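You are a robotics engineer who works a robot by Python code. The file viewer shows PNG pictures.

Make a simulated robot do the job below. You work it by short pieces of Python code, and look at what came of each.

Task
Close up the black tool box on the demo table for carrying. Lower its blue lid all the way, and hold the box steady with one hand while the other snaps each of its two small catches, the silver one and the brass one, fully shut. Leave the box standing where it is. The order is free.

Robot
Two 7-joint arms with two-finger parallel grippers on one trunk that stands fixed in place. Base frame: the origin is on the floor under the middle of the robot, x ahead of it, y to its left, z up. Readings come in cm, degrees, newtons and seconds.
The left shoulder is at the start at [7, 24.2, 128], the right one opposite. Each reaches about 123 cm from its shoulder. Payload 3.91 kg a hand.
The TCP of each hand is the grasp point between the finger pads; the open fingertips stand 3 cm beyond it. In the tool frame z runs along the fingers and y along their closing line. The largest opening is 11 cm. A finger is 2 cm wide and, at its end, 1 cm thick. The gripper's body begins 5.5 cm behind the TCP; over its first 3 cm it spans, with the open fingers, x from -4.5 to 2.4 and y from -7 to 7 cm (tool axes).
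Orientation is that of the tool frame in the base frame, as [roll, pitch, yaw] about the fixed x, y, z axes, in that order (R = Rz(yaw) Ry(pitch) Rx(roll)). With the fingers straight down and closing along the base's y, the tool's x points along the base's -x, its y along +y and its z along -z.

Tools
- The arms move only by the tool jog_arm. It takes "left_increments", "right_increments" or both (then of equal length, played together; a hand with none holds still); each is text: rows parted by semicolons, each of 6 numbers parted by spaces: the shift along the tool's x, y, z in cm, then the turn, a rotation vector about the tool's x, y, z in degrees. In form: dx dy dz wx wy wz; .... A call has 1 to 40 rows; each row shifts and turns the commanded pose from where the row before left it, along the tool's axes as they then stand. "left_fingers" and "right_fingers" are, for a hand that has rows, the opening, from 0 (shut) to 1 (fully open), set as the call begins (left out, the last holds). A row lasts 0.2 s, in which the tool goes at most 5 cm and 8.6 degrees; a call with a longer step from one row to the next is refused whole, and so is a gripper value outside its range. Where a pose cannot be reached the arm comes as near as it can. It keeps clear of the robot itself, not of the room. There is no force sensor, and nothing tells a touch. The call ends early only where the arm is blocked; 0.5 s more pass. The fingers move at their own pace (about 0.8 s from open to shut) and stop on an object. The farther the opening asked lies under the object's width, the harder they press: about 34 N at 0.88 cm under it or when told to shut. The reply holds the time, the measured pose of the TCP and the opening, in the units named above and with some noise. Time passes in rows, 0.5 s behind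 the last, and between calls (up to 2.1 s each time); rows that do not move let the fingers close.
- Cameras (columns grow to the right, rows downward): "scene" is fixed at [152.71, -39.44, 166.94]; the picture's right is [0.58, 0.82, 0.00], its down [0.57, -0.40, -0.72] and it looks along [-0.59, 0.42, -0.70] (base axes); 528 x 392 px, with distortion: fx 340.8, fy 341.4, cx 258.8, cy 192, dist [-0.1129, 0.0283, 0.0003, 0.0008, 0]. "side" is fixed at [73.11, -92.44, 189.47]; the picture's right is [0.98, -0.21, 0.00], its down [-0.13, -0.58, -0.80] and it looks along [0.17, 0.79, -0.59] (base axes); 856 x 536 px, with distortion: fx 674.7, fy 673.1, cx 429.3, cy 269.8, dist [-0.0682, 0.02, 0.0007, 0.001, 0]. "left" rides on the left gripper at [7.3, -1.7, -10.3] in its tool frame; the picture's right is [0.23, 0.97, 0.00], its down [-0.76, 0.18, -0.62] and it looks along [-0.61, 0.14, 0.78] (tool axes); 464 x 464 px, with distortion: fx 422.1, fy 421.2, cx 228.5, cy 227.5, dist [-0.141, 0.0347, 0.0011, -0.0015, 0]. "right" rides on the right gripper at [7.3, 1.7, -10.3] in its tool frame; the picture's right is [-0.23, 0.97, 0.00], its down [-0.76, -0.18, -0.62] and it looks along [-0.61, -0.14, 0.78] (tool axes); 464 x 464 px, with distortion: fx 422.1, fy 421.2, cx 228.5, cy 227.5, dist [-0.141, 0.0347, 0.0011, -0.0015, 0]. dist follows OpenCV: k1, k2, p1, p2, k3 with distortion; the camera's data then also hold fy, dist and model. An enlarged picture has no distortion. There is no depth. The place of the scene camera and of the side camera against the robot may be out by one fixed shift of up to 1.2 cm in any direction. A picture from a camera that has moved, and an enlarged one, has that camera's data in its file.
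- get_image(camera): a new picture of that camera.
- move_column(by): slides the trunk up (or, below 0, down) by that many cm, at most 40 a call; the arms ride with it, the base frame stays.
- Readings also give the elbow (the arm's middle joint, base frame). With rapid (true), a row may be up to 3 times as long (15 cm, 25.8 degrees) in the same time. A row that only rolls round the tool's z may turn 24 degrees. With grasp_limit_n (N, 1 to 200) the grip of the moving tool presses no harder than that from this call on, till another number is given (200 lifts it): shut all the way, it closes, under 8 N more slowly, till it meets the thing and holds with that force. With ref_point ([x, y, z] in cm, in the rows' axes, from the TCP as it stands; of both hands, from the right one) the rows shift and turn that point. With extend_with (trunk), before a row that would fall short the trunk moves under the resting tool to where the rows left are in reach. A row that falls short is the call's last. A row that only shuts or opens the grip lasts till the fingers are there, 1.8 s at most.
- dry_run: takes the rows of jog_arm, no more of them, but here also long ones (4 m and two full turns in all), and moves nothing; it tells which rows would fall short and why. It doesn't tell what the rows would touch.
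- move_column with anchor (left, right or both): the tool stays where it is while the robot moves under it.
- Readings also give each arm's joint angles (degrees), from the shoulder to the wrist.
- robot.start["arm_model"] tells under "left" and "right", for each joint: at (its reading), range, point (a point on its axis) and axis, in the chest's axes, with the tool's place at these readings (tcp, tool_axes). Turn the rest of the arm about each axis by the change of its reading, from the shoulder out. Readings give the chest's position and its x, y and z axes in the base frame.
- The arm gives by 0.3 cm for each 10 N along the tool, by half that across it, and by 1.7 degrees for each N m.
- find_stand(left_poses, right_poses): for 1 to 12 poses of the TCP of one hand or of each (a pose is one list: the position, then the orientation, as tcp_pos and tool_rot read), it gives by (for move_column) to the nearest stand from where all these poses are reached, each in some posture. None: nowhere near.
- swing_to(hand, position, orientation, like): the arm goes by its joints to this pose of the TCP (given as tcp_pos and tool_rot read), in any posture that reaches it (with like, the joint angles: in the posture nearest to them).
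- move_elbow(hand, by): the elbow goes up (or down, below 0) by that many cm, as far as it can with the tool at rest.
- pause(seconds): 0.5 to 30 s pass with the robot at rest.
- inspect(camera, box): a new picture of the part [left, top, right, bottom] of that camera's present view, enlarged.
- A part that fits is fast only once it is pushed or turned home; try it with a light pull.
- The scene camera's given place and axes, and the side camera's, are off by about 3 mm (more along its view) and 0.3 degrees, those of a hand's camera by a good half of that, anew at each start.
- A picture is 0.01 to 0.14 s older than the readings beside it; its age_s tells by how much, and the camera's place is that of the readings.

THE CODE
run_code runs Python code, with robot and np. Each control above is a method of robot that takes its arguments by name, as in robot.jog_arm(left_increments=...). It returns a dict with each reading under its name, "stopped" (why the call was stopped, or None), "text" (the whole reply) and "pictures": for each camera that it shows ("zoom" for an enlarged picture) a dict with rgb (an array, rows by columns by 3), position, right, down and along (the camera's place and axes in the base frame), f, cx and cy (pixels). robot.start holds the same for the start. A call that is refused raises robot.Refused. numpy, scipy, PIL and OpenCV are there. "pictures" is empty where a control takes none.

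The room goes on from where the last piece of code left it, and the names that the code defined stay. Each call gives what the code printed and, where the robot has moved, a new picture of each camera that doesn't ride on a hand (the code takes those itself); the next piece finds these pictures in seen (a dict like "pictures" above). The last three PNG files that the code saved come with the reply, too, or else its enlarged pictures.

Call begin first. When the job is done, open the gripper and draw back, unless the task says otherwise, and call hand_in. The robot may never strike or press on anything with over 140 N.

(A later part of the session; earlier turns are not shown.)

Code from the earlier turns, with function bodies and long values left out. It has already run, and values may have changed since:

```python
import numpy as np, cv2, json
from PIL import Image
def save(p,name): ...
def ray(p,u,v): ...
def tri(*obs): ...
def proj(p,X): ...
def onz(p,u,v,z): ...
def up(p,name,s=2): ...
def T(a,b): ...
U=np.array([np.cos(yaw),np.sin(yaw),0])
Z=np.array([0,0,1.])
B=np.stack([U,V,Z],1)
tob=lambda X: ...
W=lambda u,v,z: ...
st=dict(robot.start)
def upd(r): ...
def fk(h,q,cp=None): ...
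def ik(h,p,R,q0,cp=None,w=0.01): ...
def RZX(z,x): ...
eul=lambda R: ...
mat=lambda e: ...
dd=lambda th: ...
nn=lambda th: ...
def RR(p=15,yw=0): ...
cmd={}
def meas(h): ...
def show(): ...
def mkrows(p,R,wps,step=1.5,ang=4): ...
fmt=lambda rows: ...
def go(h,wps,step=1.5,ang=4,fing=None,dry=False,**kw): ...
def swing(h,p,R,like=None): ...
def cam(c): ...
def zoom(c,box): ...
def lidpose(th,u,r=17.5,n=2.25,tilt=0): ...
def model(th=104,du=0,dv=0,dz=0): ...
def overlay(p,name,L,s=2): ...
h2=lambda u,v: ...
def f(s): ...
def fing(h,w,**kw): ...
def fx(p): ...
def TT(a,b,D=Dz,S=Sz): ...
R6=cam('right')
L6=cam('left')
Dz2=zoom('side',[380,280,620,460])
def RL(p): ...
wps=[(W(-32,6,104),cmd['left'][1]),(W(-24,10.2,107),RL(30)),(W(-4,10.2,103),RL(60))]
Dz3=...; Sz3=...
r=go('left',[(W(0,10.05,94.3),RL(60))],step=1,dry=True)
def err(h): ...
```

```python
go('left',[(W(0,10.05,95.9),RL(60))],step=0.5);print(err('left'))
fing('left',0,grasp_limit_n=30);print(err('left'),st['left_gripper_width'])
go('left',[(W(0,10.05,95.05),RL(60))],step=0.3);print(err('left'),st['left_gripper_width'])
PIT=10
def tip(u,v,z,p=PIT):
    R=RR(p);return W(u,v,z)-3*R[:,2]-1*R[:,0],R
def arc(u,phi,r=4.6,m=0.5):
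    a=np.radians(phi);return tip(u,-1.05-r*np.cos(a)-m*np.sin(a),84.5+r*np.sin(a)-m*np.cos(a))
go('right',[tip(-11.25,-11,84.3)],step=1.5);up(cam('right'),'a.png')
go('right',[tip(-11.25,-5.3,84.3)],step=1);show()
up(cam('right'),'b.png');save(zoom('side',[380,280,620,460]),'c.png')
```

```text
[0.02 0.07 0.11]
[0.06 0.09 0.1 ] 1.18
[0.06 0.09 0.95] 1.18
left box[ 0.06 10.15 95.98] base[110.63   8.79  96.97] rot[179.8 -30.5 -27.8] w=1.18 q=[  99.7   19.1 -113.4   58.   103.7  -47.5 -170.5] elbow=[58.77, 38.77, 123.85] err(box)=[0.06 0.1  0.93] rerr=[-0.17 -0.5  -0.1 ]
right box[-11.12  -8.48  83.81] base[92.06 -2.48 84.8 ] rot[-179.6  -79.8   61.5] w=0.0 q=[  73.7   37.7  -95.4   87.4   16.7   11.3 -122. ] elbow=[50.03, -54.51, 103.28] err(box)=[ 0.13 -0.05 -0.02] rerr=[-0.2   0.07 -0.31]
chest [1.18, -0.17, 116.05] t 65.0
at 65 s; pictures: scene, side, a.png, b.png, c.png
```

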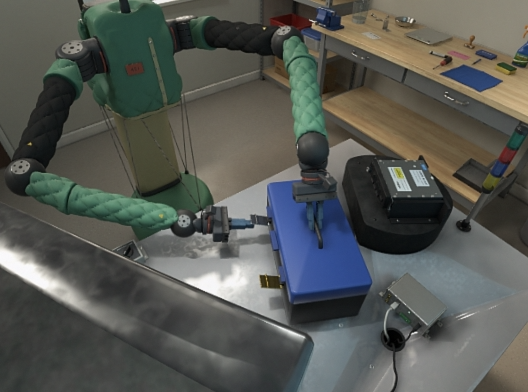

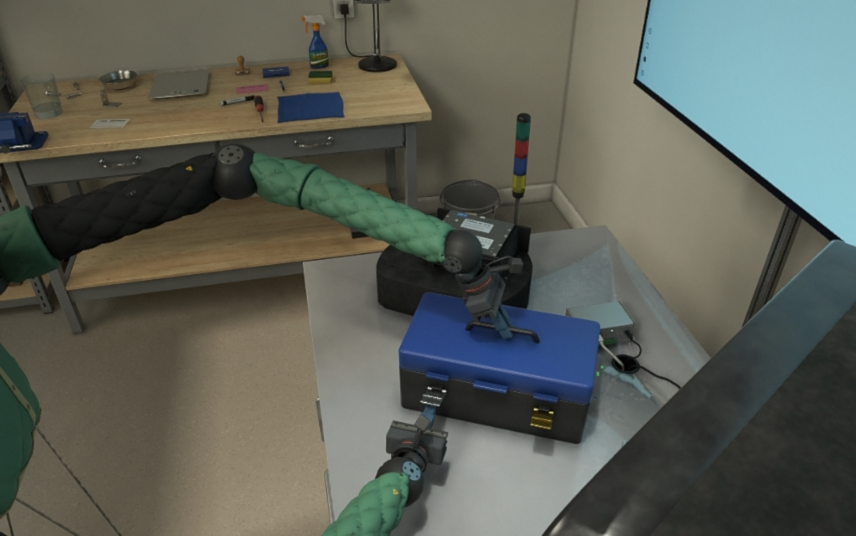

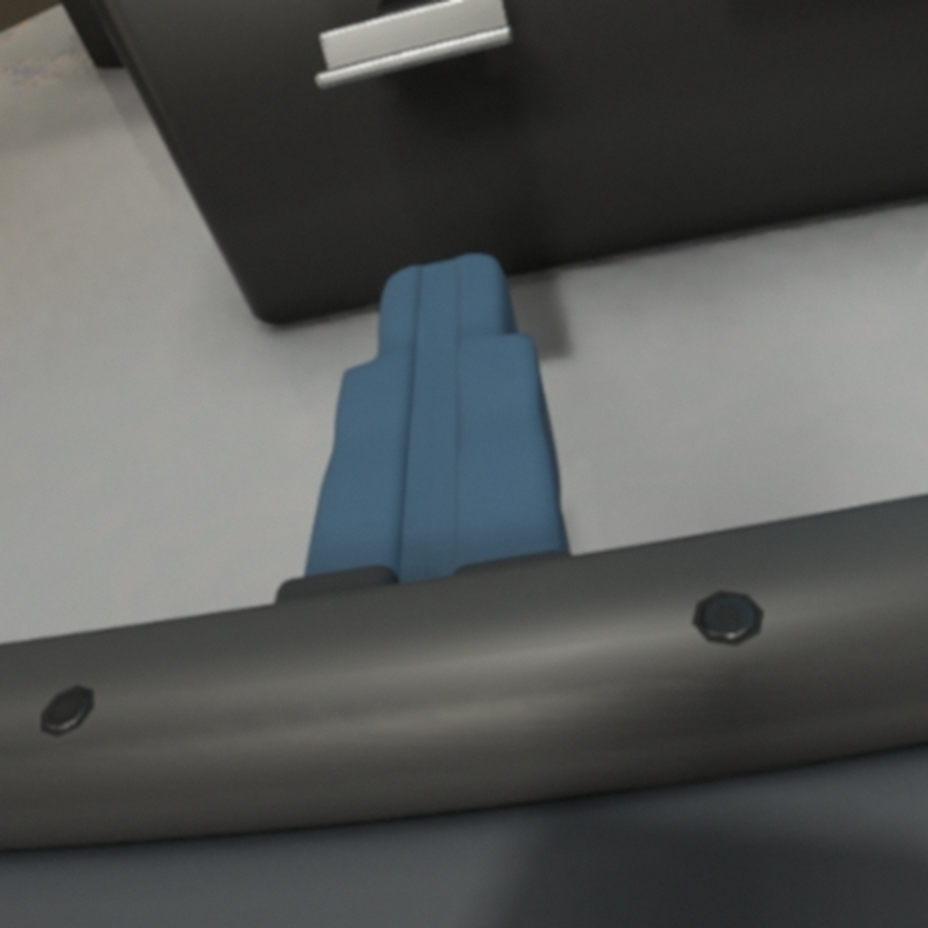

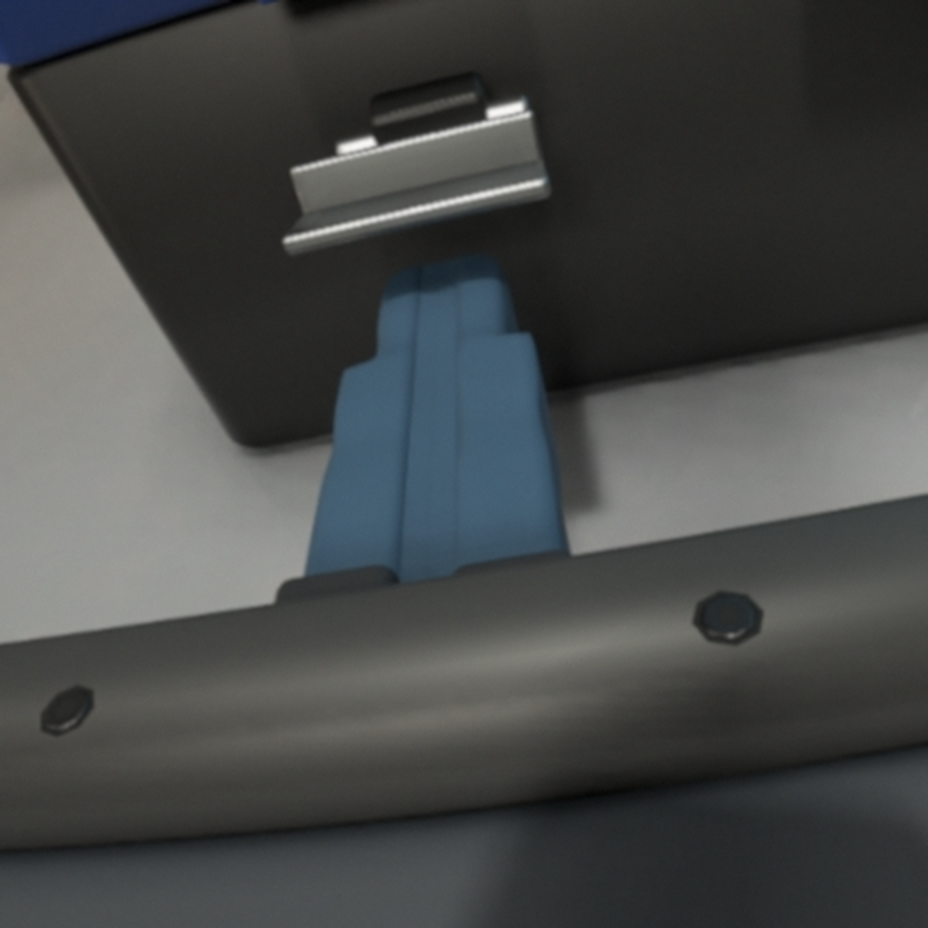

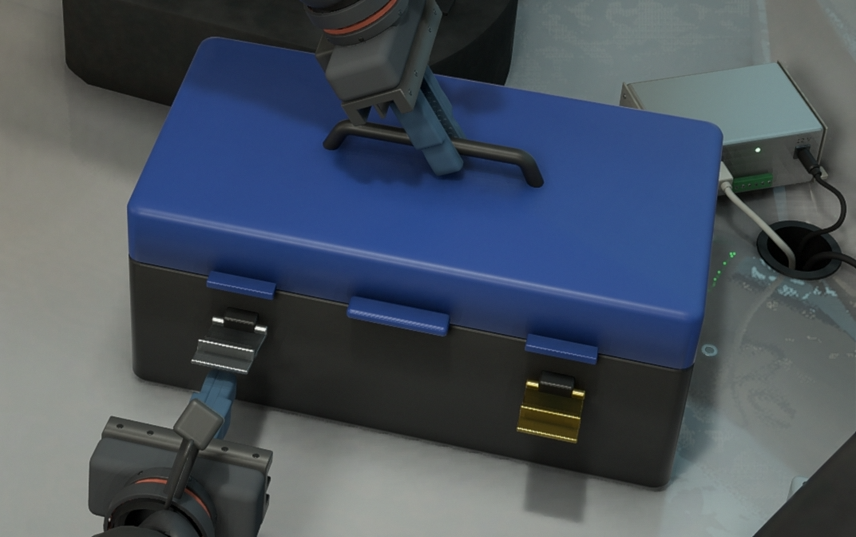

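```python
us=-11.35
go('right',[arc(us,f) for f in np.arange(10,71,4)],step=0.5);show()
up(cam('right'),'a.png');up(zoom('scene',[245,200,295,245]),'b.png');save(zoom('side',[400,355,480,415]),'c.png')
```

```text
left box[ 0.06 10.15 95.96] base[110.63   8.79  96.95] rot[179.9 -30.5 -27.8] w=1.18 q=[  99.6   19.1 -113.4   58.   103.6  -47.5 -170.5] elbow=[58.63, 38.74, 123.47] err(box)=[0.06 0.1  0.91] rerr=[-0.09 -0.5  -0.05]
right box[-11.37  -6.21  88.13] base[92.89 -0.35 89.12] rot[-179.6  -79.8   61.5] w=0.0 q=[  77.9   36.4  -96.8   88.1   16.5    9.4 -118.3] elbow=[51.68, -53.29, 106.11] err(box)=[-0.02  0.01 -0.05] rerr=[-0.2   0.07 -0.31]
chest [1.19, -0.17, 116.05] t 68.8
at 69 s; pictures: scene, side, a.png, b.png, c.png
```

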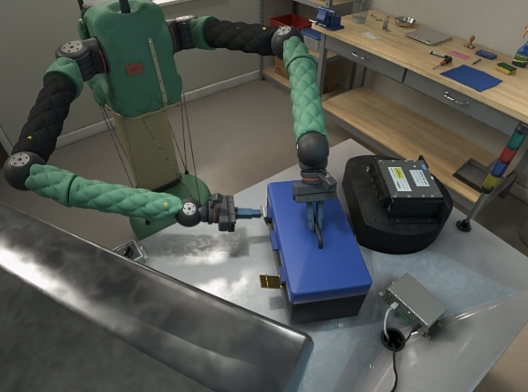

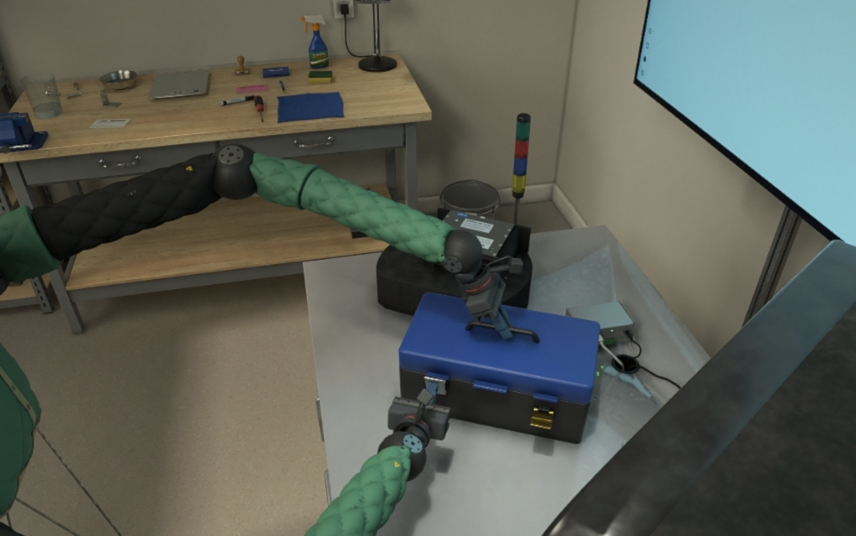

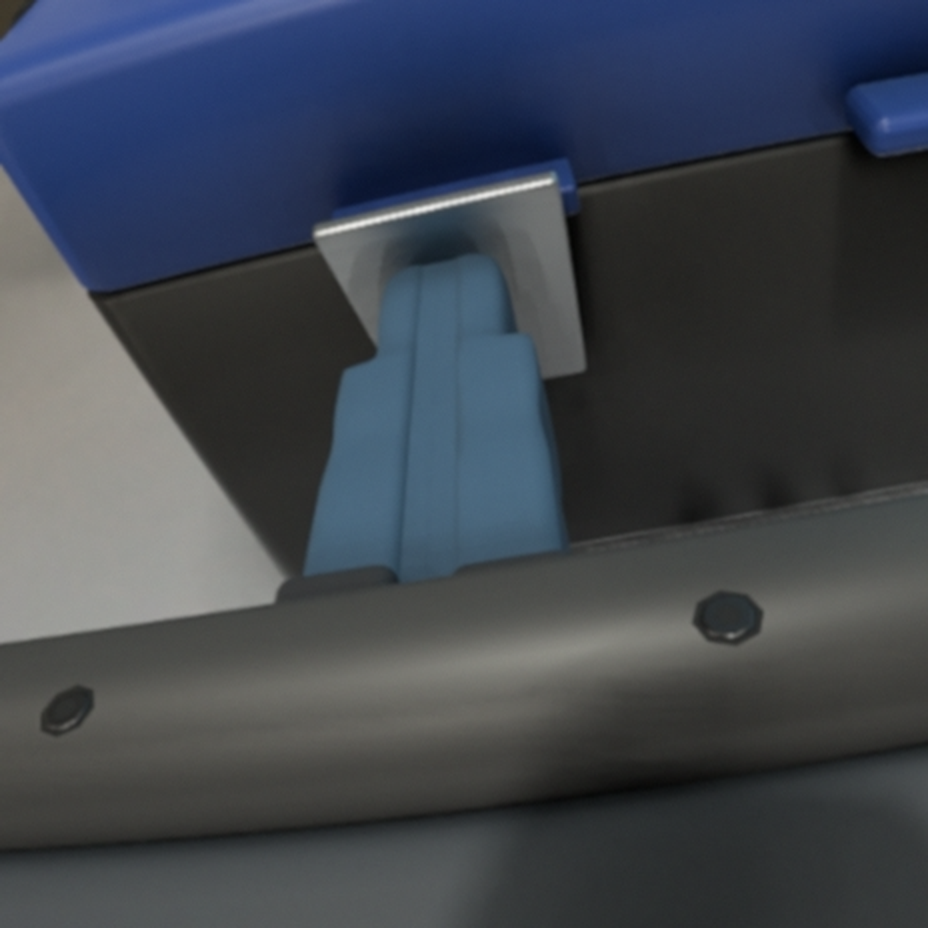

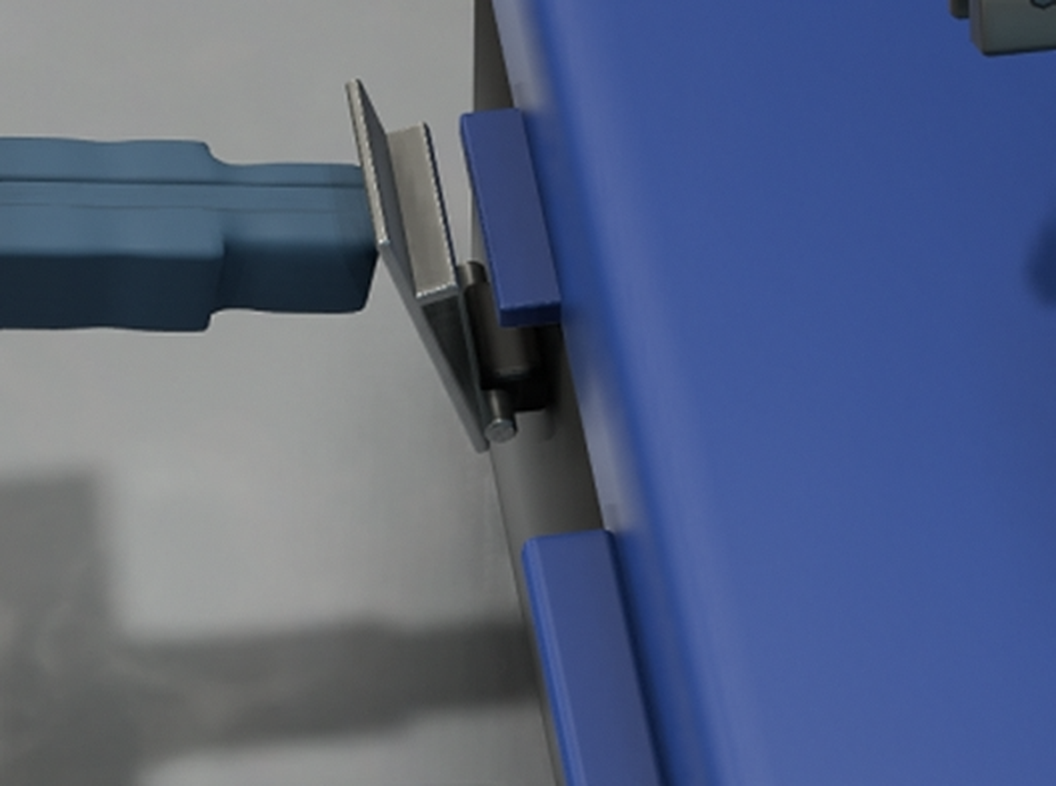

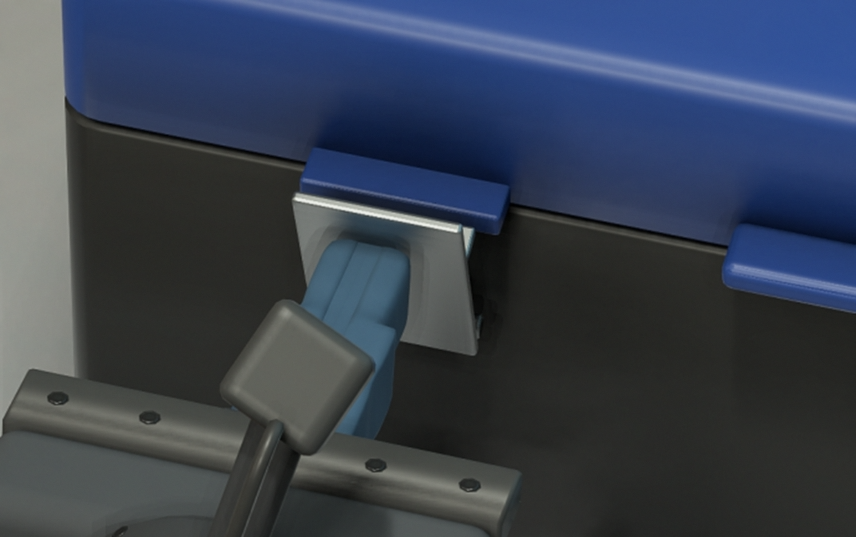

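```python
def press(u,steps,box,name):
    ims=[]
    for v,z in steps:
        go('right',[tip(u,v,z)],step=0.25);print(v,'R',err('right'),'L',err('left'))
        ims.append(zoom('scene',box)['rgb'])
    while len(ims)%3: ims.append(ims[-1]*0)
    Image.fromarray(np.vstack([np.hstack(ims[i:i+3]) for i in range(0,len(ims),3)])).save(name)
press(us,[(-2.6,88.95),(-2.3,89.1),(-2.0,89.2),(-1.75,89.25),(-1.5,89.25),(-1.25,89.25)],[252,203,286,229],'a.png')
show();up(cam('right'),'b.png')
```

```text
-2.6 R [-0.16  0.   -0.01] L [-0.01  0.22  0.96]
-2.3 R [-0.06  0.13 -0.13] L [0.   0.22 0.96]
-2.0 R [ 0.11  0.15 -0.01] L [0.   0.22 0.95]
-1.75 R [ 0.02 -0.05  0.09] L [0.   0.22 0.95]
-1.5 R [ 0.05 -0.26  0.08] L [0.   0.24 0.94]
-1.25 R [-0.03 -0.35  0.05] L [0.09 0.22 0.89]
left box[ 0.09 10.27 95.94] base[110.72   8.88  96.93] rot[-180.   -30.4  -28.1] w=1.18 q=[  99.5   19.2 -113.3   57.8  103.6  -47.5 -170.9] elbow=[58.99, 39.06, 123.25] err(box)=[0.09 0.22 0.89] rerr=[-0.  -0.4 -0.3]
right box[-11.38  -4.73  88.83] base[93.57  0.96 89.82] rot[-179.6  -80.1   61.8] w=0.0 q=[  78.5   35.   -96.9   87.1   16.2    9.2 -117.4] elbow=[52.38, -52.42, 106.45] err(box)=[-0.03 -0.35  0.05] rerr=[ 0.1   0.07 -0.01]
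chest [1.17, -0.21, 116.05] t 73.0
at 73 s; pictures: scene, side, a.png, b.png
```

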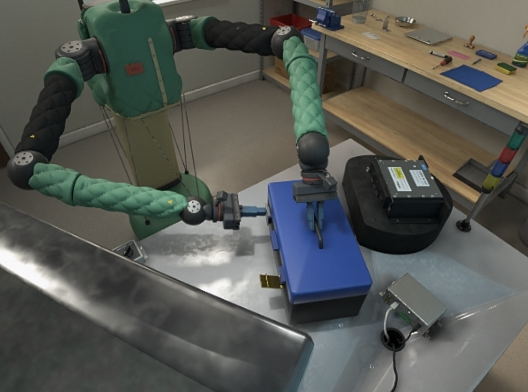

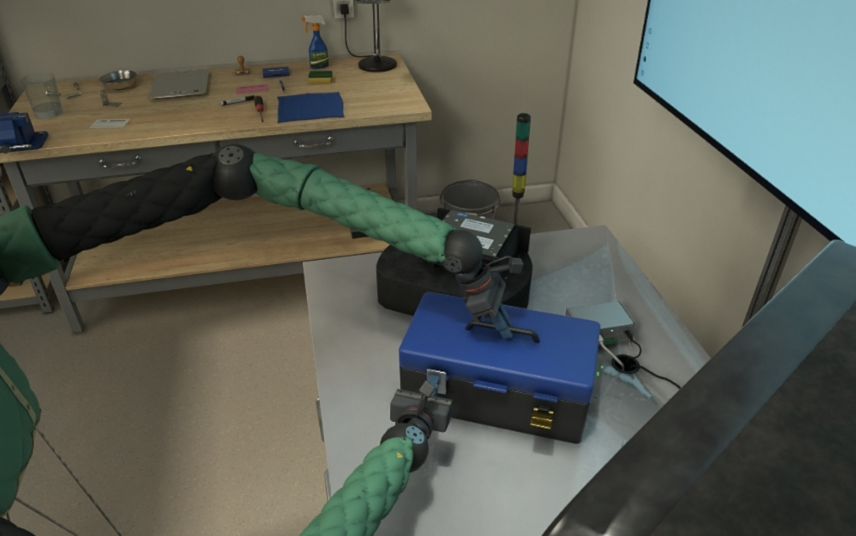

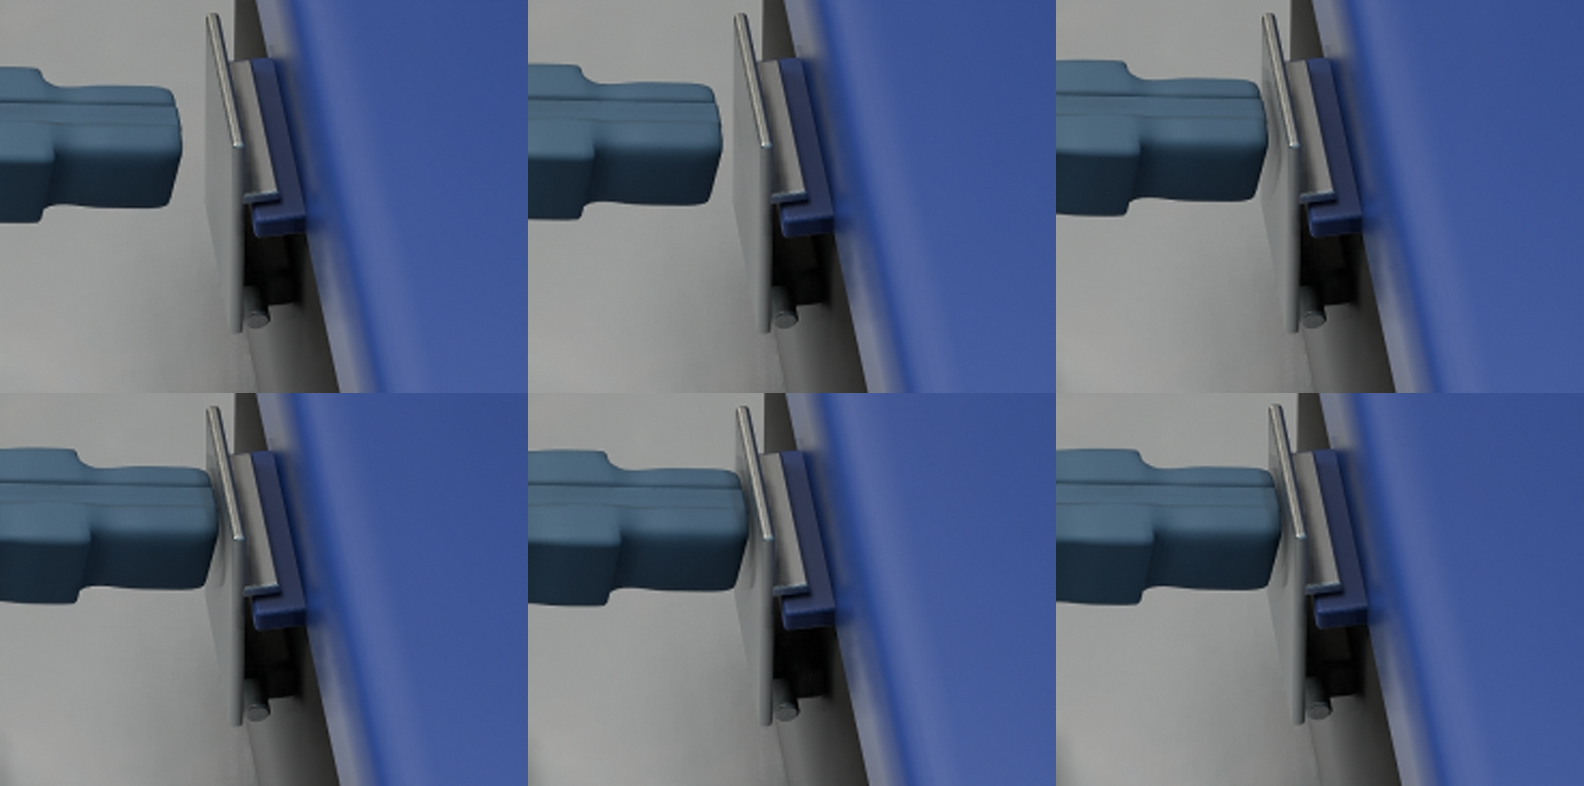

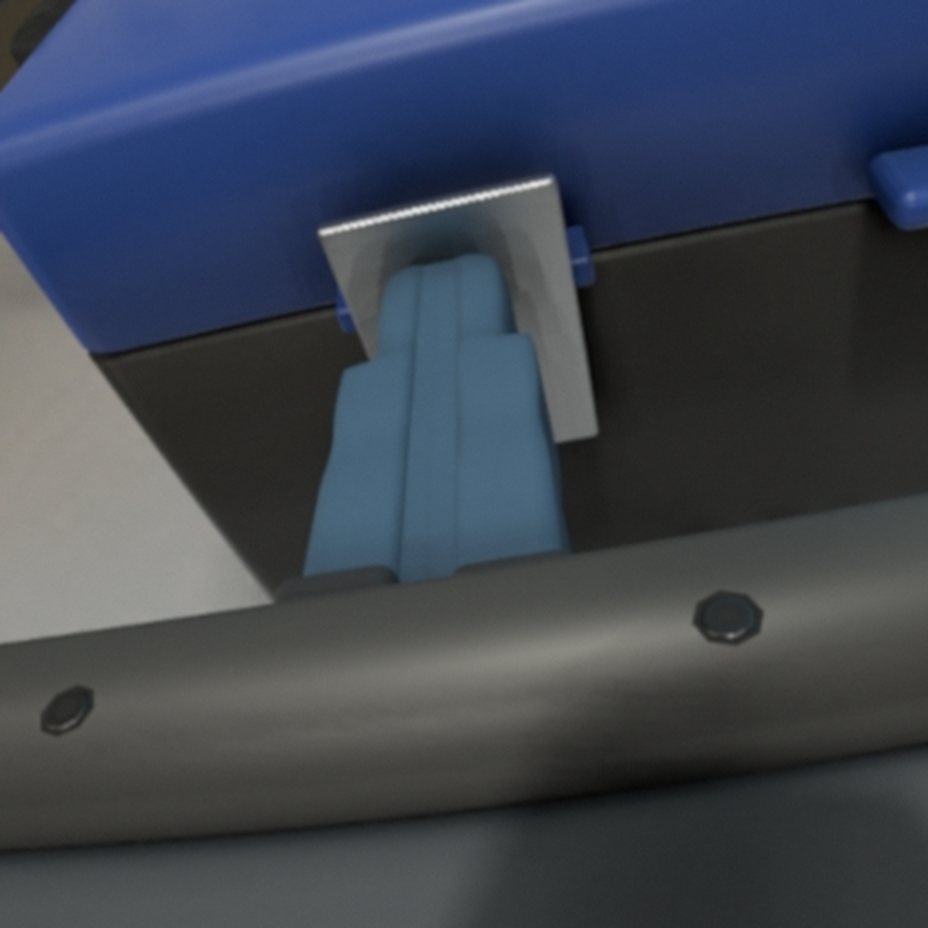

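```python
go('right',[tip(us,-4,89.2)],step=0.7)
ub=11.3
wps=[tip(us,-11,88),tip(0,-11,86.5),tip(ub,-11,84.3),tip(ub,-5.3,84.3)]
r=go('right',wps+[arc(ub,f) for f in (30,50,70,90)],step=2,dry=True)
if 'every row' in r['text']:
    go('right',wps[:3],step=1.5);go('right',wps[3:],step=1);show()
    up(cam('right'),'b.png');save(zoom('side',[380,280,620,460]),'c.png')
```

```text
every row is in reach
left box[ 0.08 10.27 95.9 ] base[110.71   8.88  96.89] rot[-180.   -30.4  -28.1] w=1.18 q=[  99.7   19.3 -113.2   58.3  103.1  -47.5 -170.3] elbow=[58.77, 39.24, 123.35] err(box)=[0.08 0.22 0.85] rerr=[-0.  -0.4 -0.3]
right box[11.33 -8.46 83.85] base[111.93 -12.93  84.84] rot[-179.4  -79.9   61.7] w=0.0 q=[  79.8   23.8 -105.2   44.9   15.6   40.8 -110.1] elbow=[57.26, -42.45, 106.29] err(box)=[ 0.03 -0.03  0.02] rerr=[-0.1   0.11  0.09]
chest [1.44, -0.03, 116.13] t 80.5
at 81 s; pictures: scene, side, b.png, c.png
```

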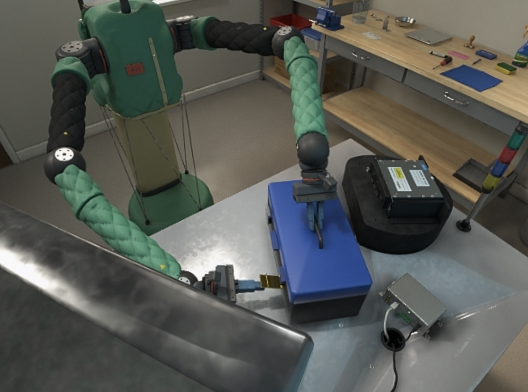

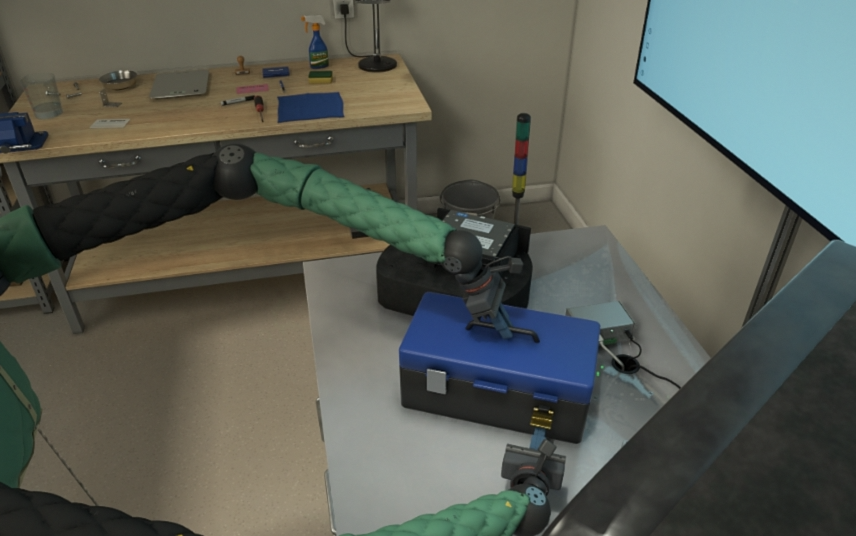

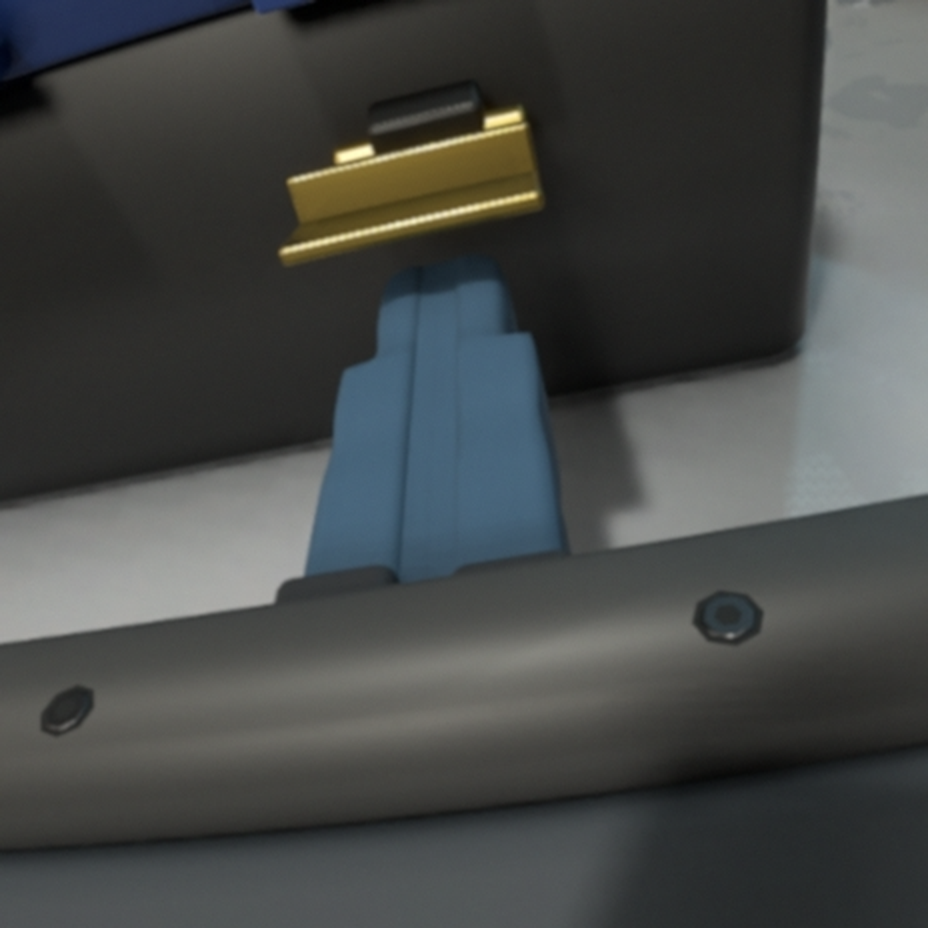

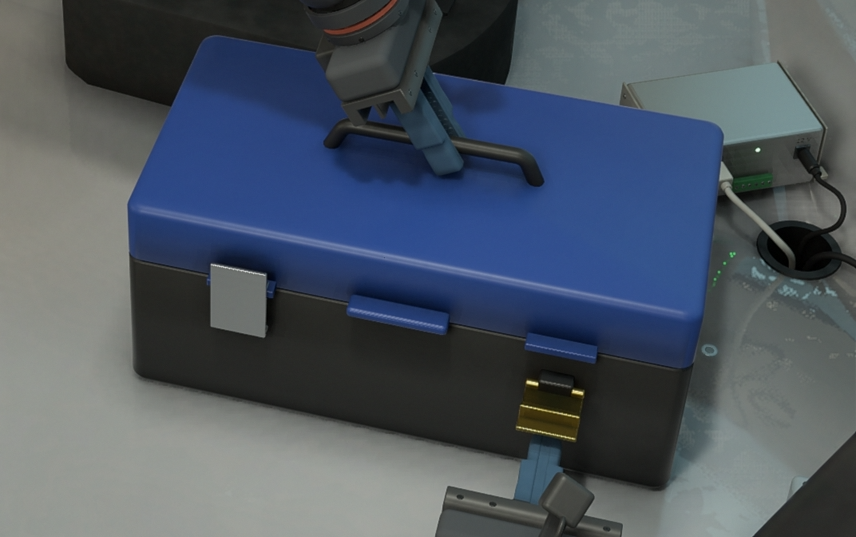

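```python
ub=11.2
go('right',[arc(ub,f) for f in np.arange(10,71,4)],step=0.5);print(err('right'),err('left'))
press(ub,[(-2.85,88.8),(-2.6,88.95),(-2.3,89.1),(-2.0,89.2),(-1.7,89.25),(-1.4,89.25)],[260,263,300,293],'a.png')
show();up(cam('right'),'b.png')
```

```text
[ 0.05  0.23 -0.05] [0.   0.29 0.81]
-2.85 R [0.04 0.27 0.06] L [0.   0.29 0.81]
-2.6 R [-0.06  0.07 -0.1 ] L [0.   0.29 0.81]
-2.3 R [0.09 0.08 0.04] L [0.   0.29 0.8 ]
-2.0 R [-0.01  0.23  0.08] L [0.   0.29 0.79]
-1.7 R [0.08 0.02 0.02] L [-0.    0.3   0.79]
-1.4 R [ 0.08 -0.27  0.01] L [0.01 0.3  0.79]
left box[ 0.01 10.35 95.84] base[110.68   8.99  96.83] rot[-179.9  -30.4  -28. ] w=1.18 q=[  99.6   19.3 -113.1   58.2  103.1  -47.6 -170.4] elbow=[58.66, 38.83, 123.23] err(box)=[0.01 0.3  0.79] rerr=[ 0.09 -0.4  -0.15]
right box[11.28 -4.8  88.79] base[113.59  -9.67  89.78] rot[-179.5  -79.9   61.7] w=0.0 q=[  82.7   21.6 -105.    44.2   13.6   39.3 -105.7] elbow=[57.99, -41.0, 108.37] err(box)=[ 0.08 -0.27  0.01] rerr=[-0.1   0.09 -0.01]
chest [1.31, -0.16, 116.05] t 88.8
at 89 s; pictures: scene, side, a.png, b.png
```

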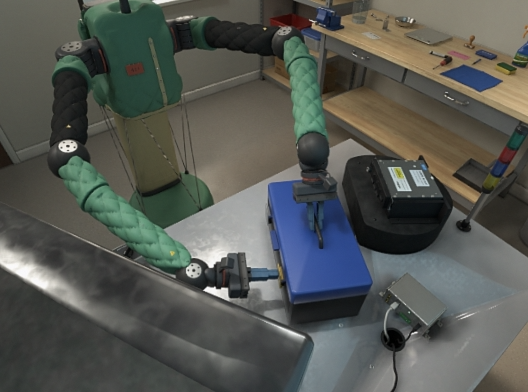

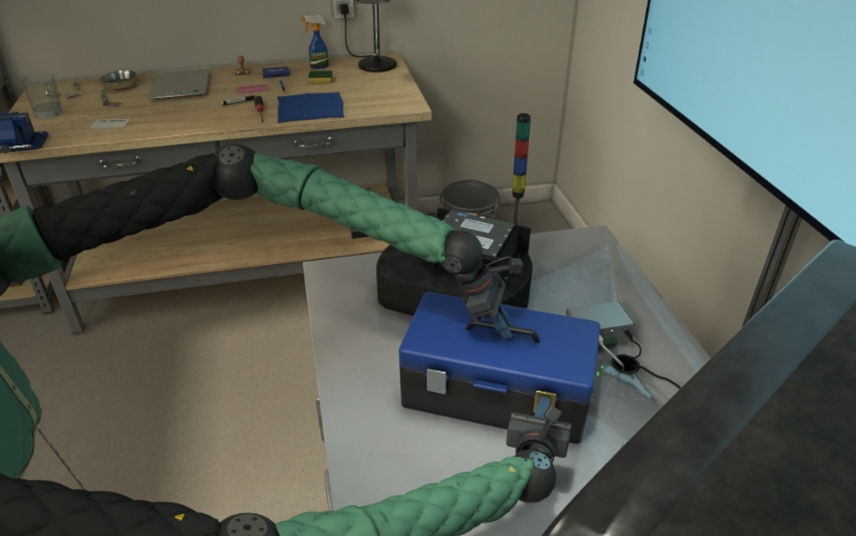

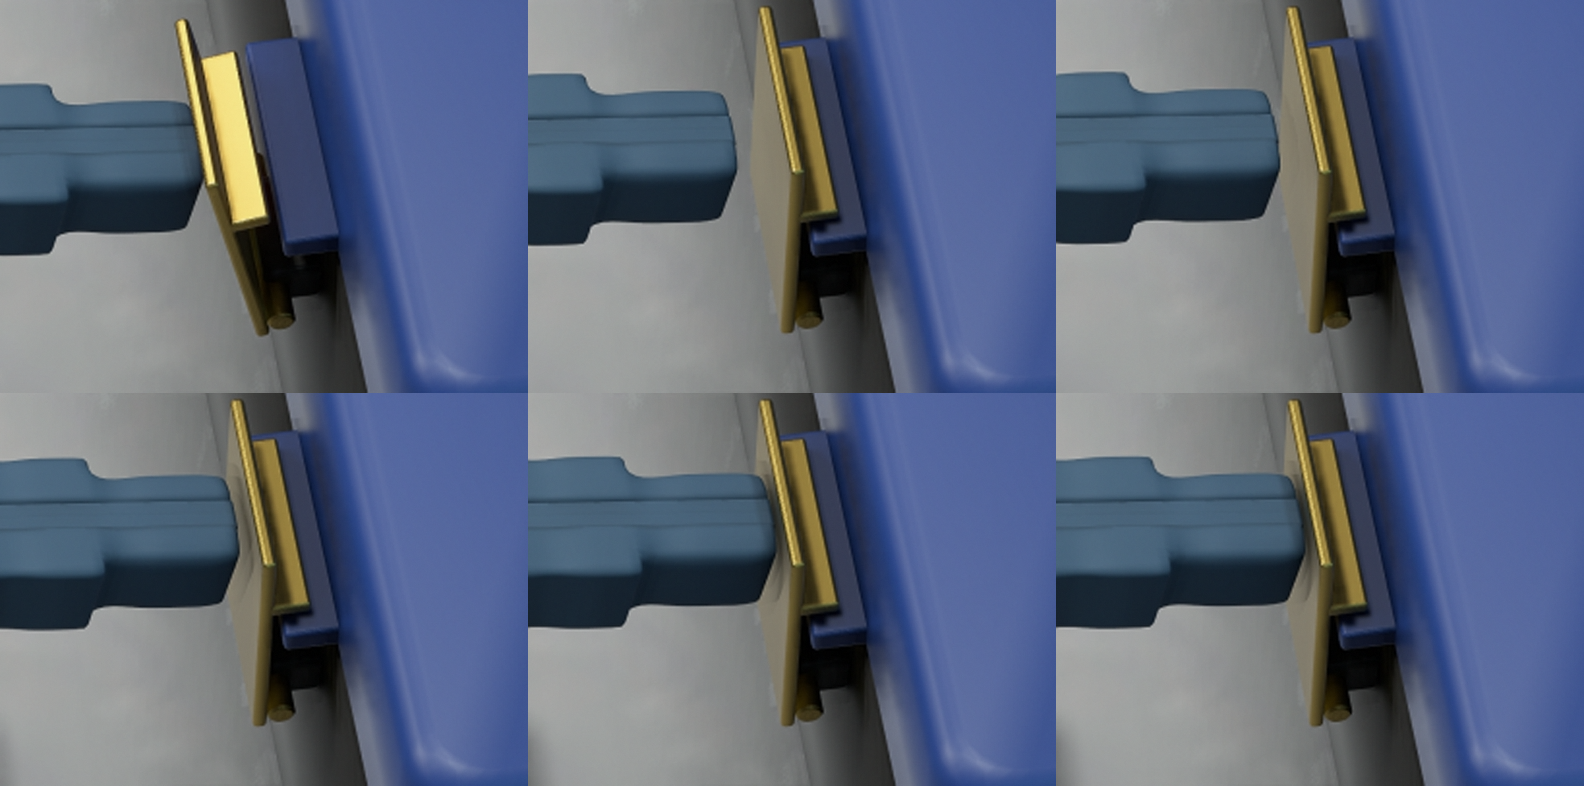

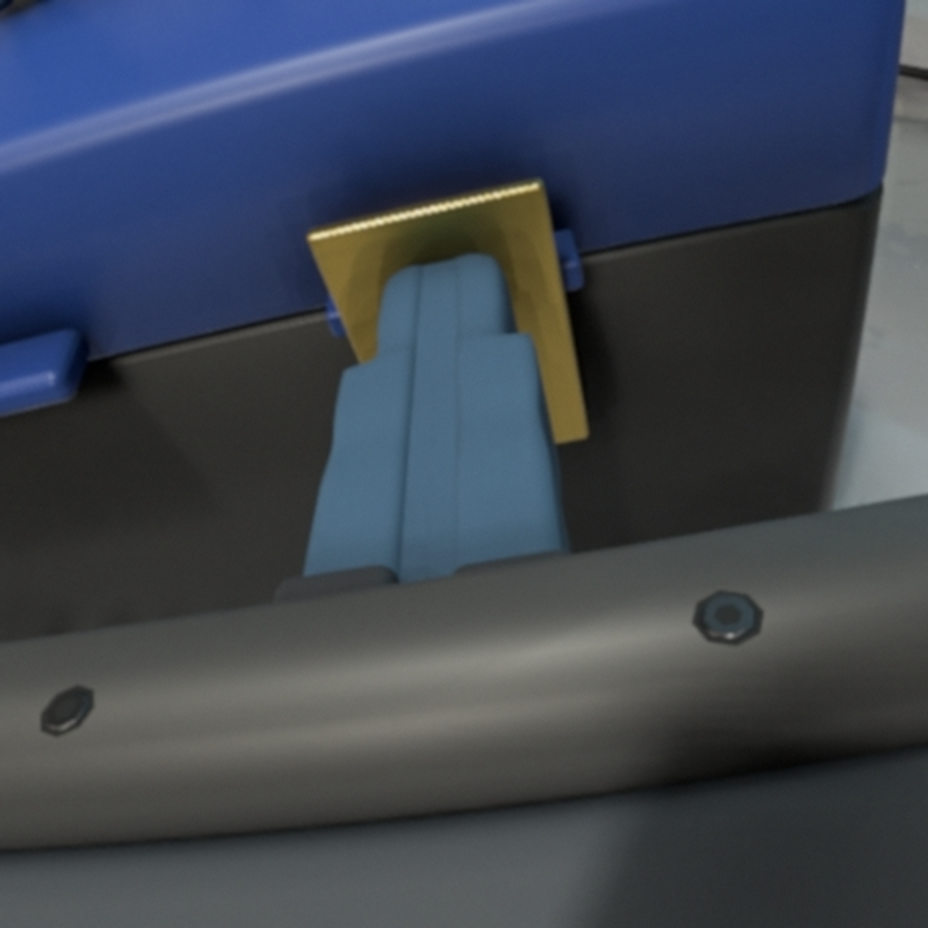

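```python
go('right',[tip(ub,-4,89.2)],step=0.7)
go('right',[tip(5,-12,92),(W(-12,-24,102),RR(10))],step=2)
go('left',[(W(0,10.2,95.8),RL(60))],step=0.3)
fing('left',5);print(st['left_gripper_width'],err('left'))
go('left',[(W(-4,10.2,104),RL(60))],step=1.2)
go('left',[(W(-24,12,114),RL(50))],step=2.5,fing=1)
fing('right',11)
upd(robot.pause(seconds=2));show()
Dz4=zoom('side',[380,280,620,460]);save(Dz4,'a.png');Sz4=zoom('scene',[240,160,400,330]);up(Sz4,'b.png')
Sz5=zoom('scene',[245,203,305,293]);up(Sz5,'c.png')
```

```text
4.97 [-0.01  0.24  0.13]
left box[-24.14  12.01 114.14] base[ 90.1   21.72 115.13] rot[-179.6  -40.1  -27.9] w=10.98 q=[ 119.9   47.2 -115.1  100.    91.5  -47.1 -152.8] elbow=[41.78, 61.32, 133.87] err(box)=[-0.14  0.01  0.14] rerr=[ 0.31 -0.1   0.16]
right box[-11.99 -23.73 102.16] base[ 84.17 -15.56 103.15] rot[-178.3  -79.8   60.5] w=10.97 q=[  97.1   55.6 -108.7  106.3   15.1   12.3 -107.4] elbow=[39.99, -66.74, 118.59] err(box)=[0.01 0.27 0.16] rerr=[-0.2   0.3  -0.03]
chest [1.15, -0.15, 115.62] t 104.0
at 104 s; pictures: scene, side, a.png, b.png, c.png
```

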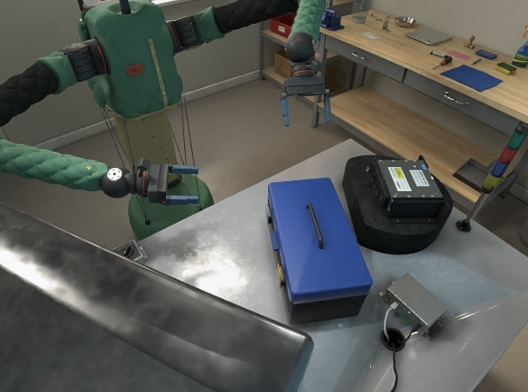

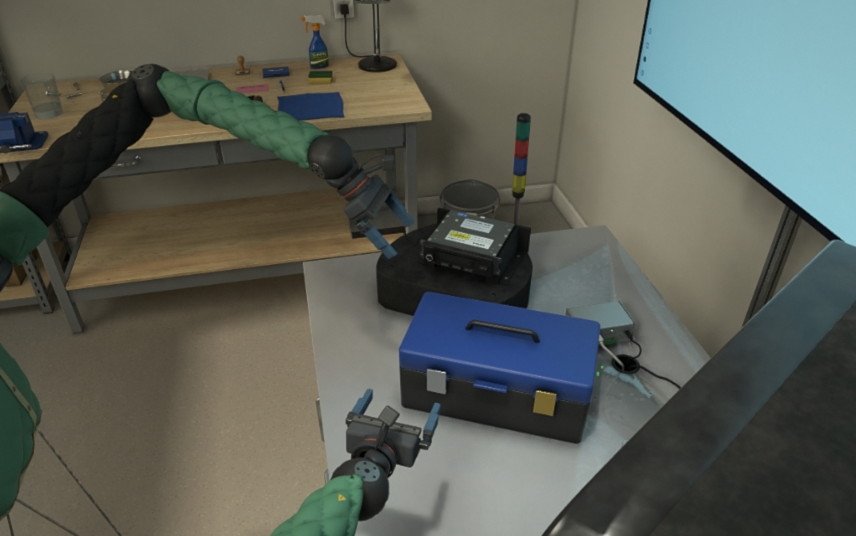

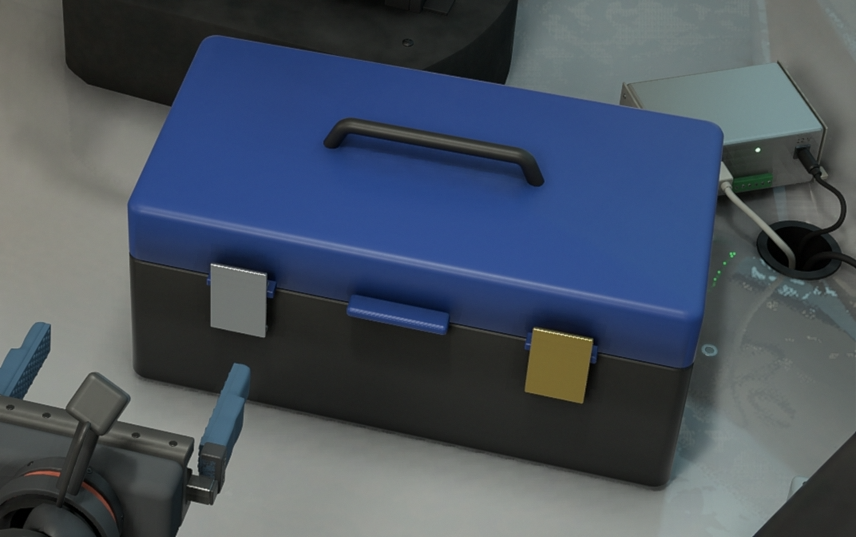

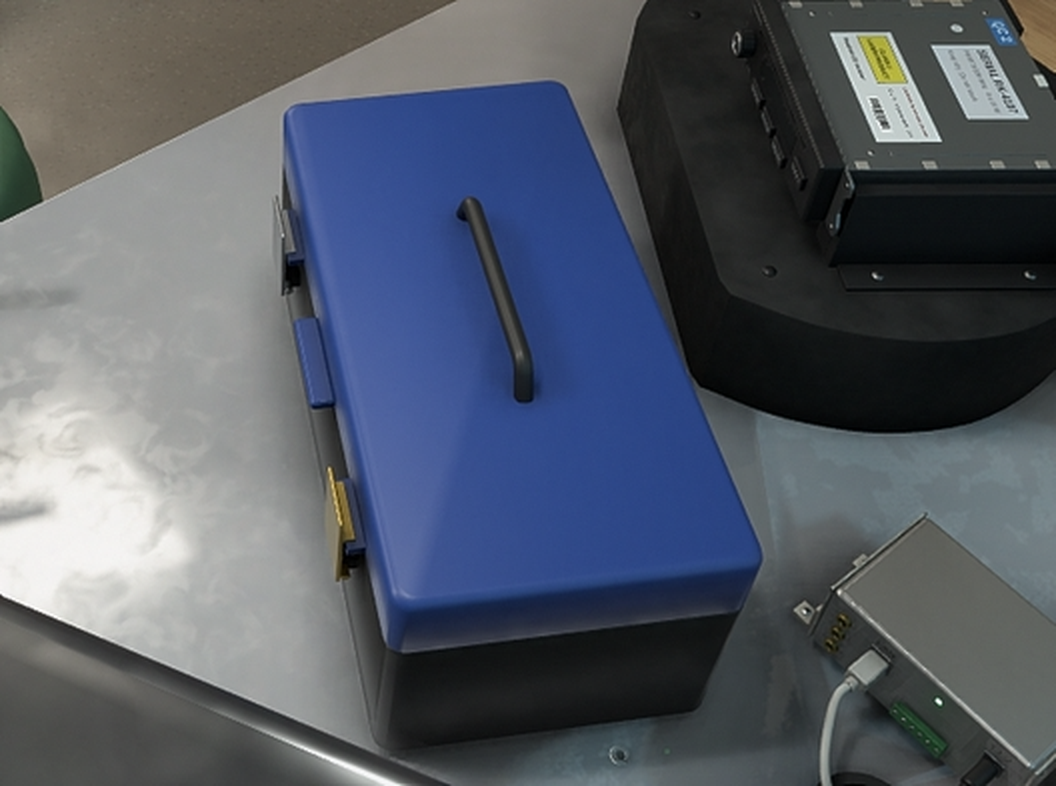

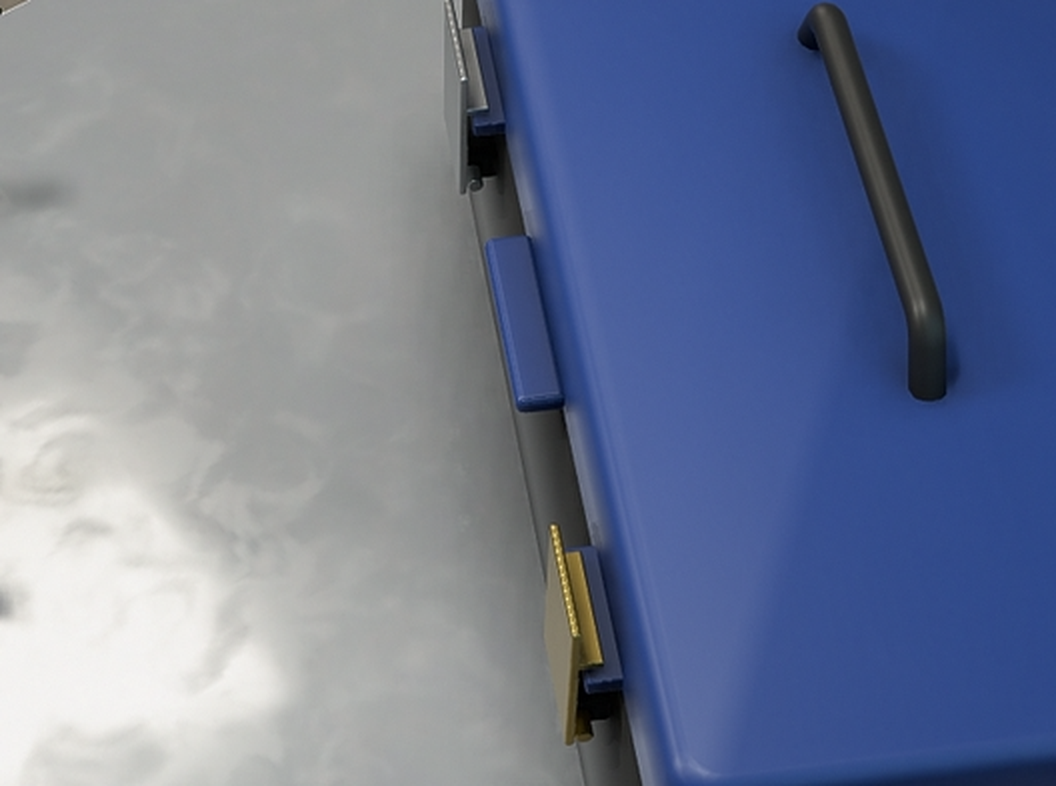

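```python
for n,t,b in [('silver',((266,273),(463,80)),((265,337),(463,192))),('brass',((592,337),(577,634)),((583,403),(569,743)))]:
    a=TT(*t,Dz4,Sz5)[0];c=TT(*b,Dz4,Sz5)[0];d=a-c;print(n,a,c,'lean from upright',np.degrees(np.arctan2(-d[1],d[2])))
print('handle feet',TT((332,145),(464,214),Dz4,Sz4)[0],TT((536,183),(523,399),Dz4,Sz4)[0])
```

```text
silver [-9.28 -1.43 90.59] [-9.34 -1.36 84.27] lean from upright 0.6232983363794038
brass [13.22 -1.43 90.65] [13.25 -1.44 84.27] lean from upright -0.12371538441494678
handle feet [-7.41 10.36 92.97] [ 7.56 10.42 92.75]
at 104 s; pictures: none, as the robot has not moved
```

Request:
hand_in()

```text
Handed in.
```

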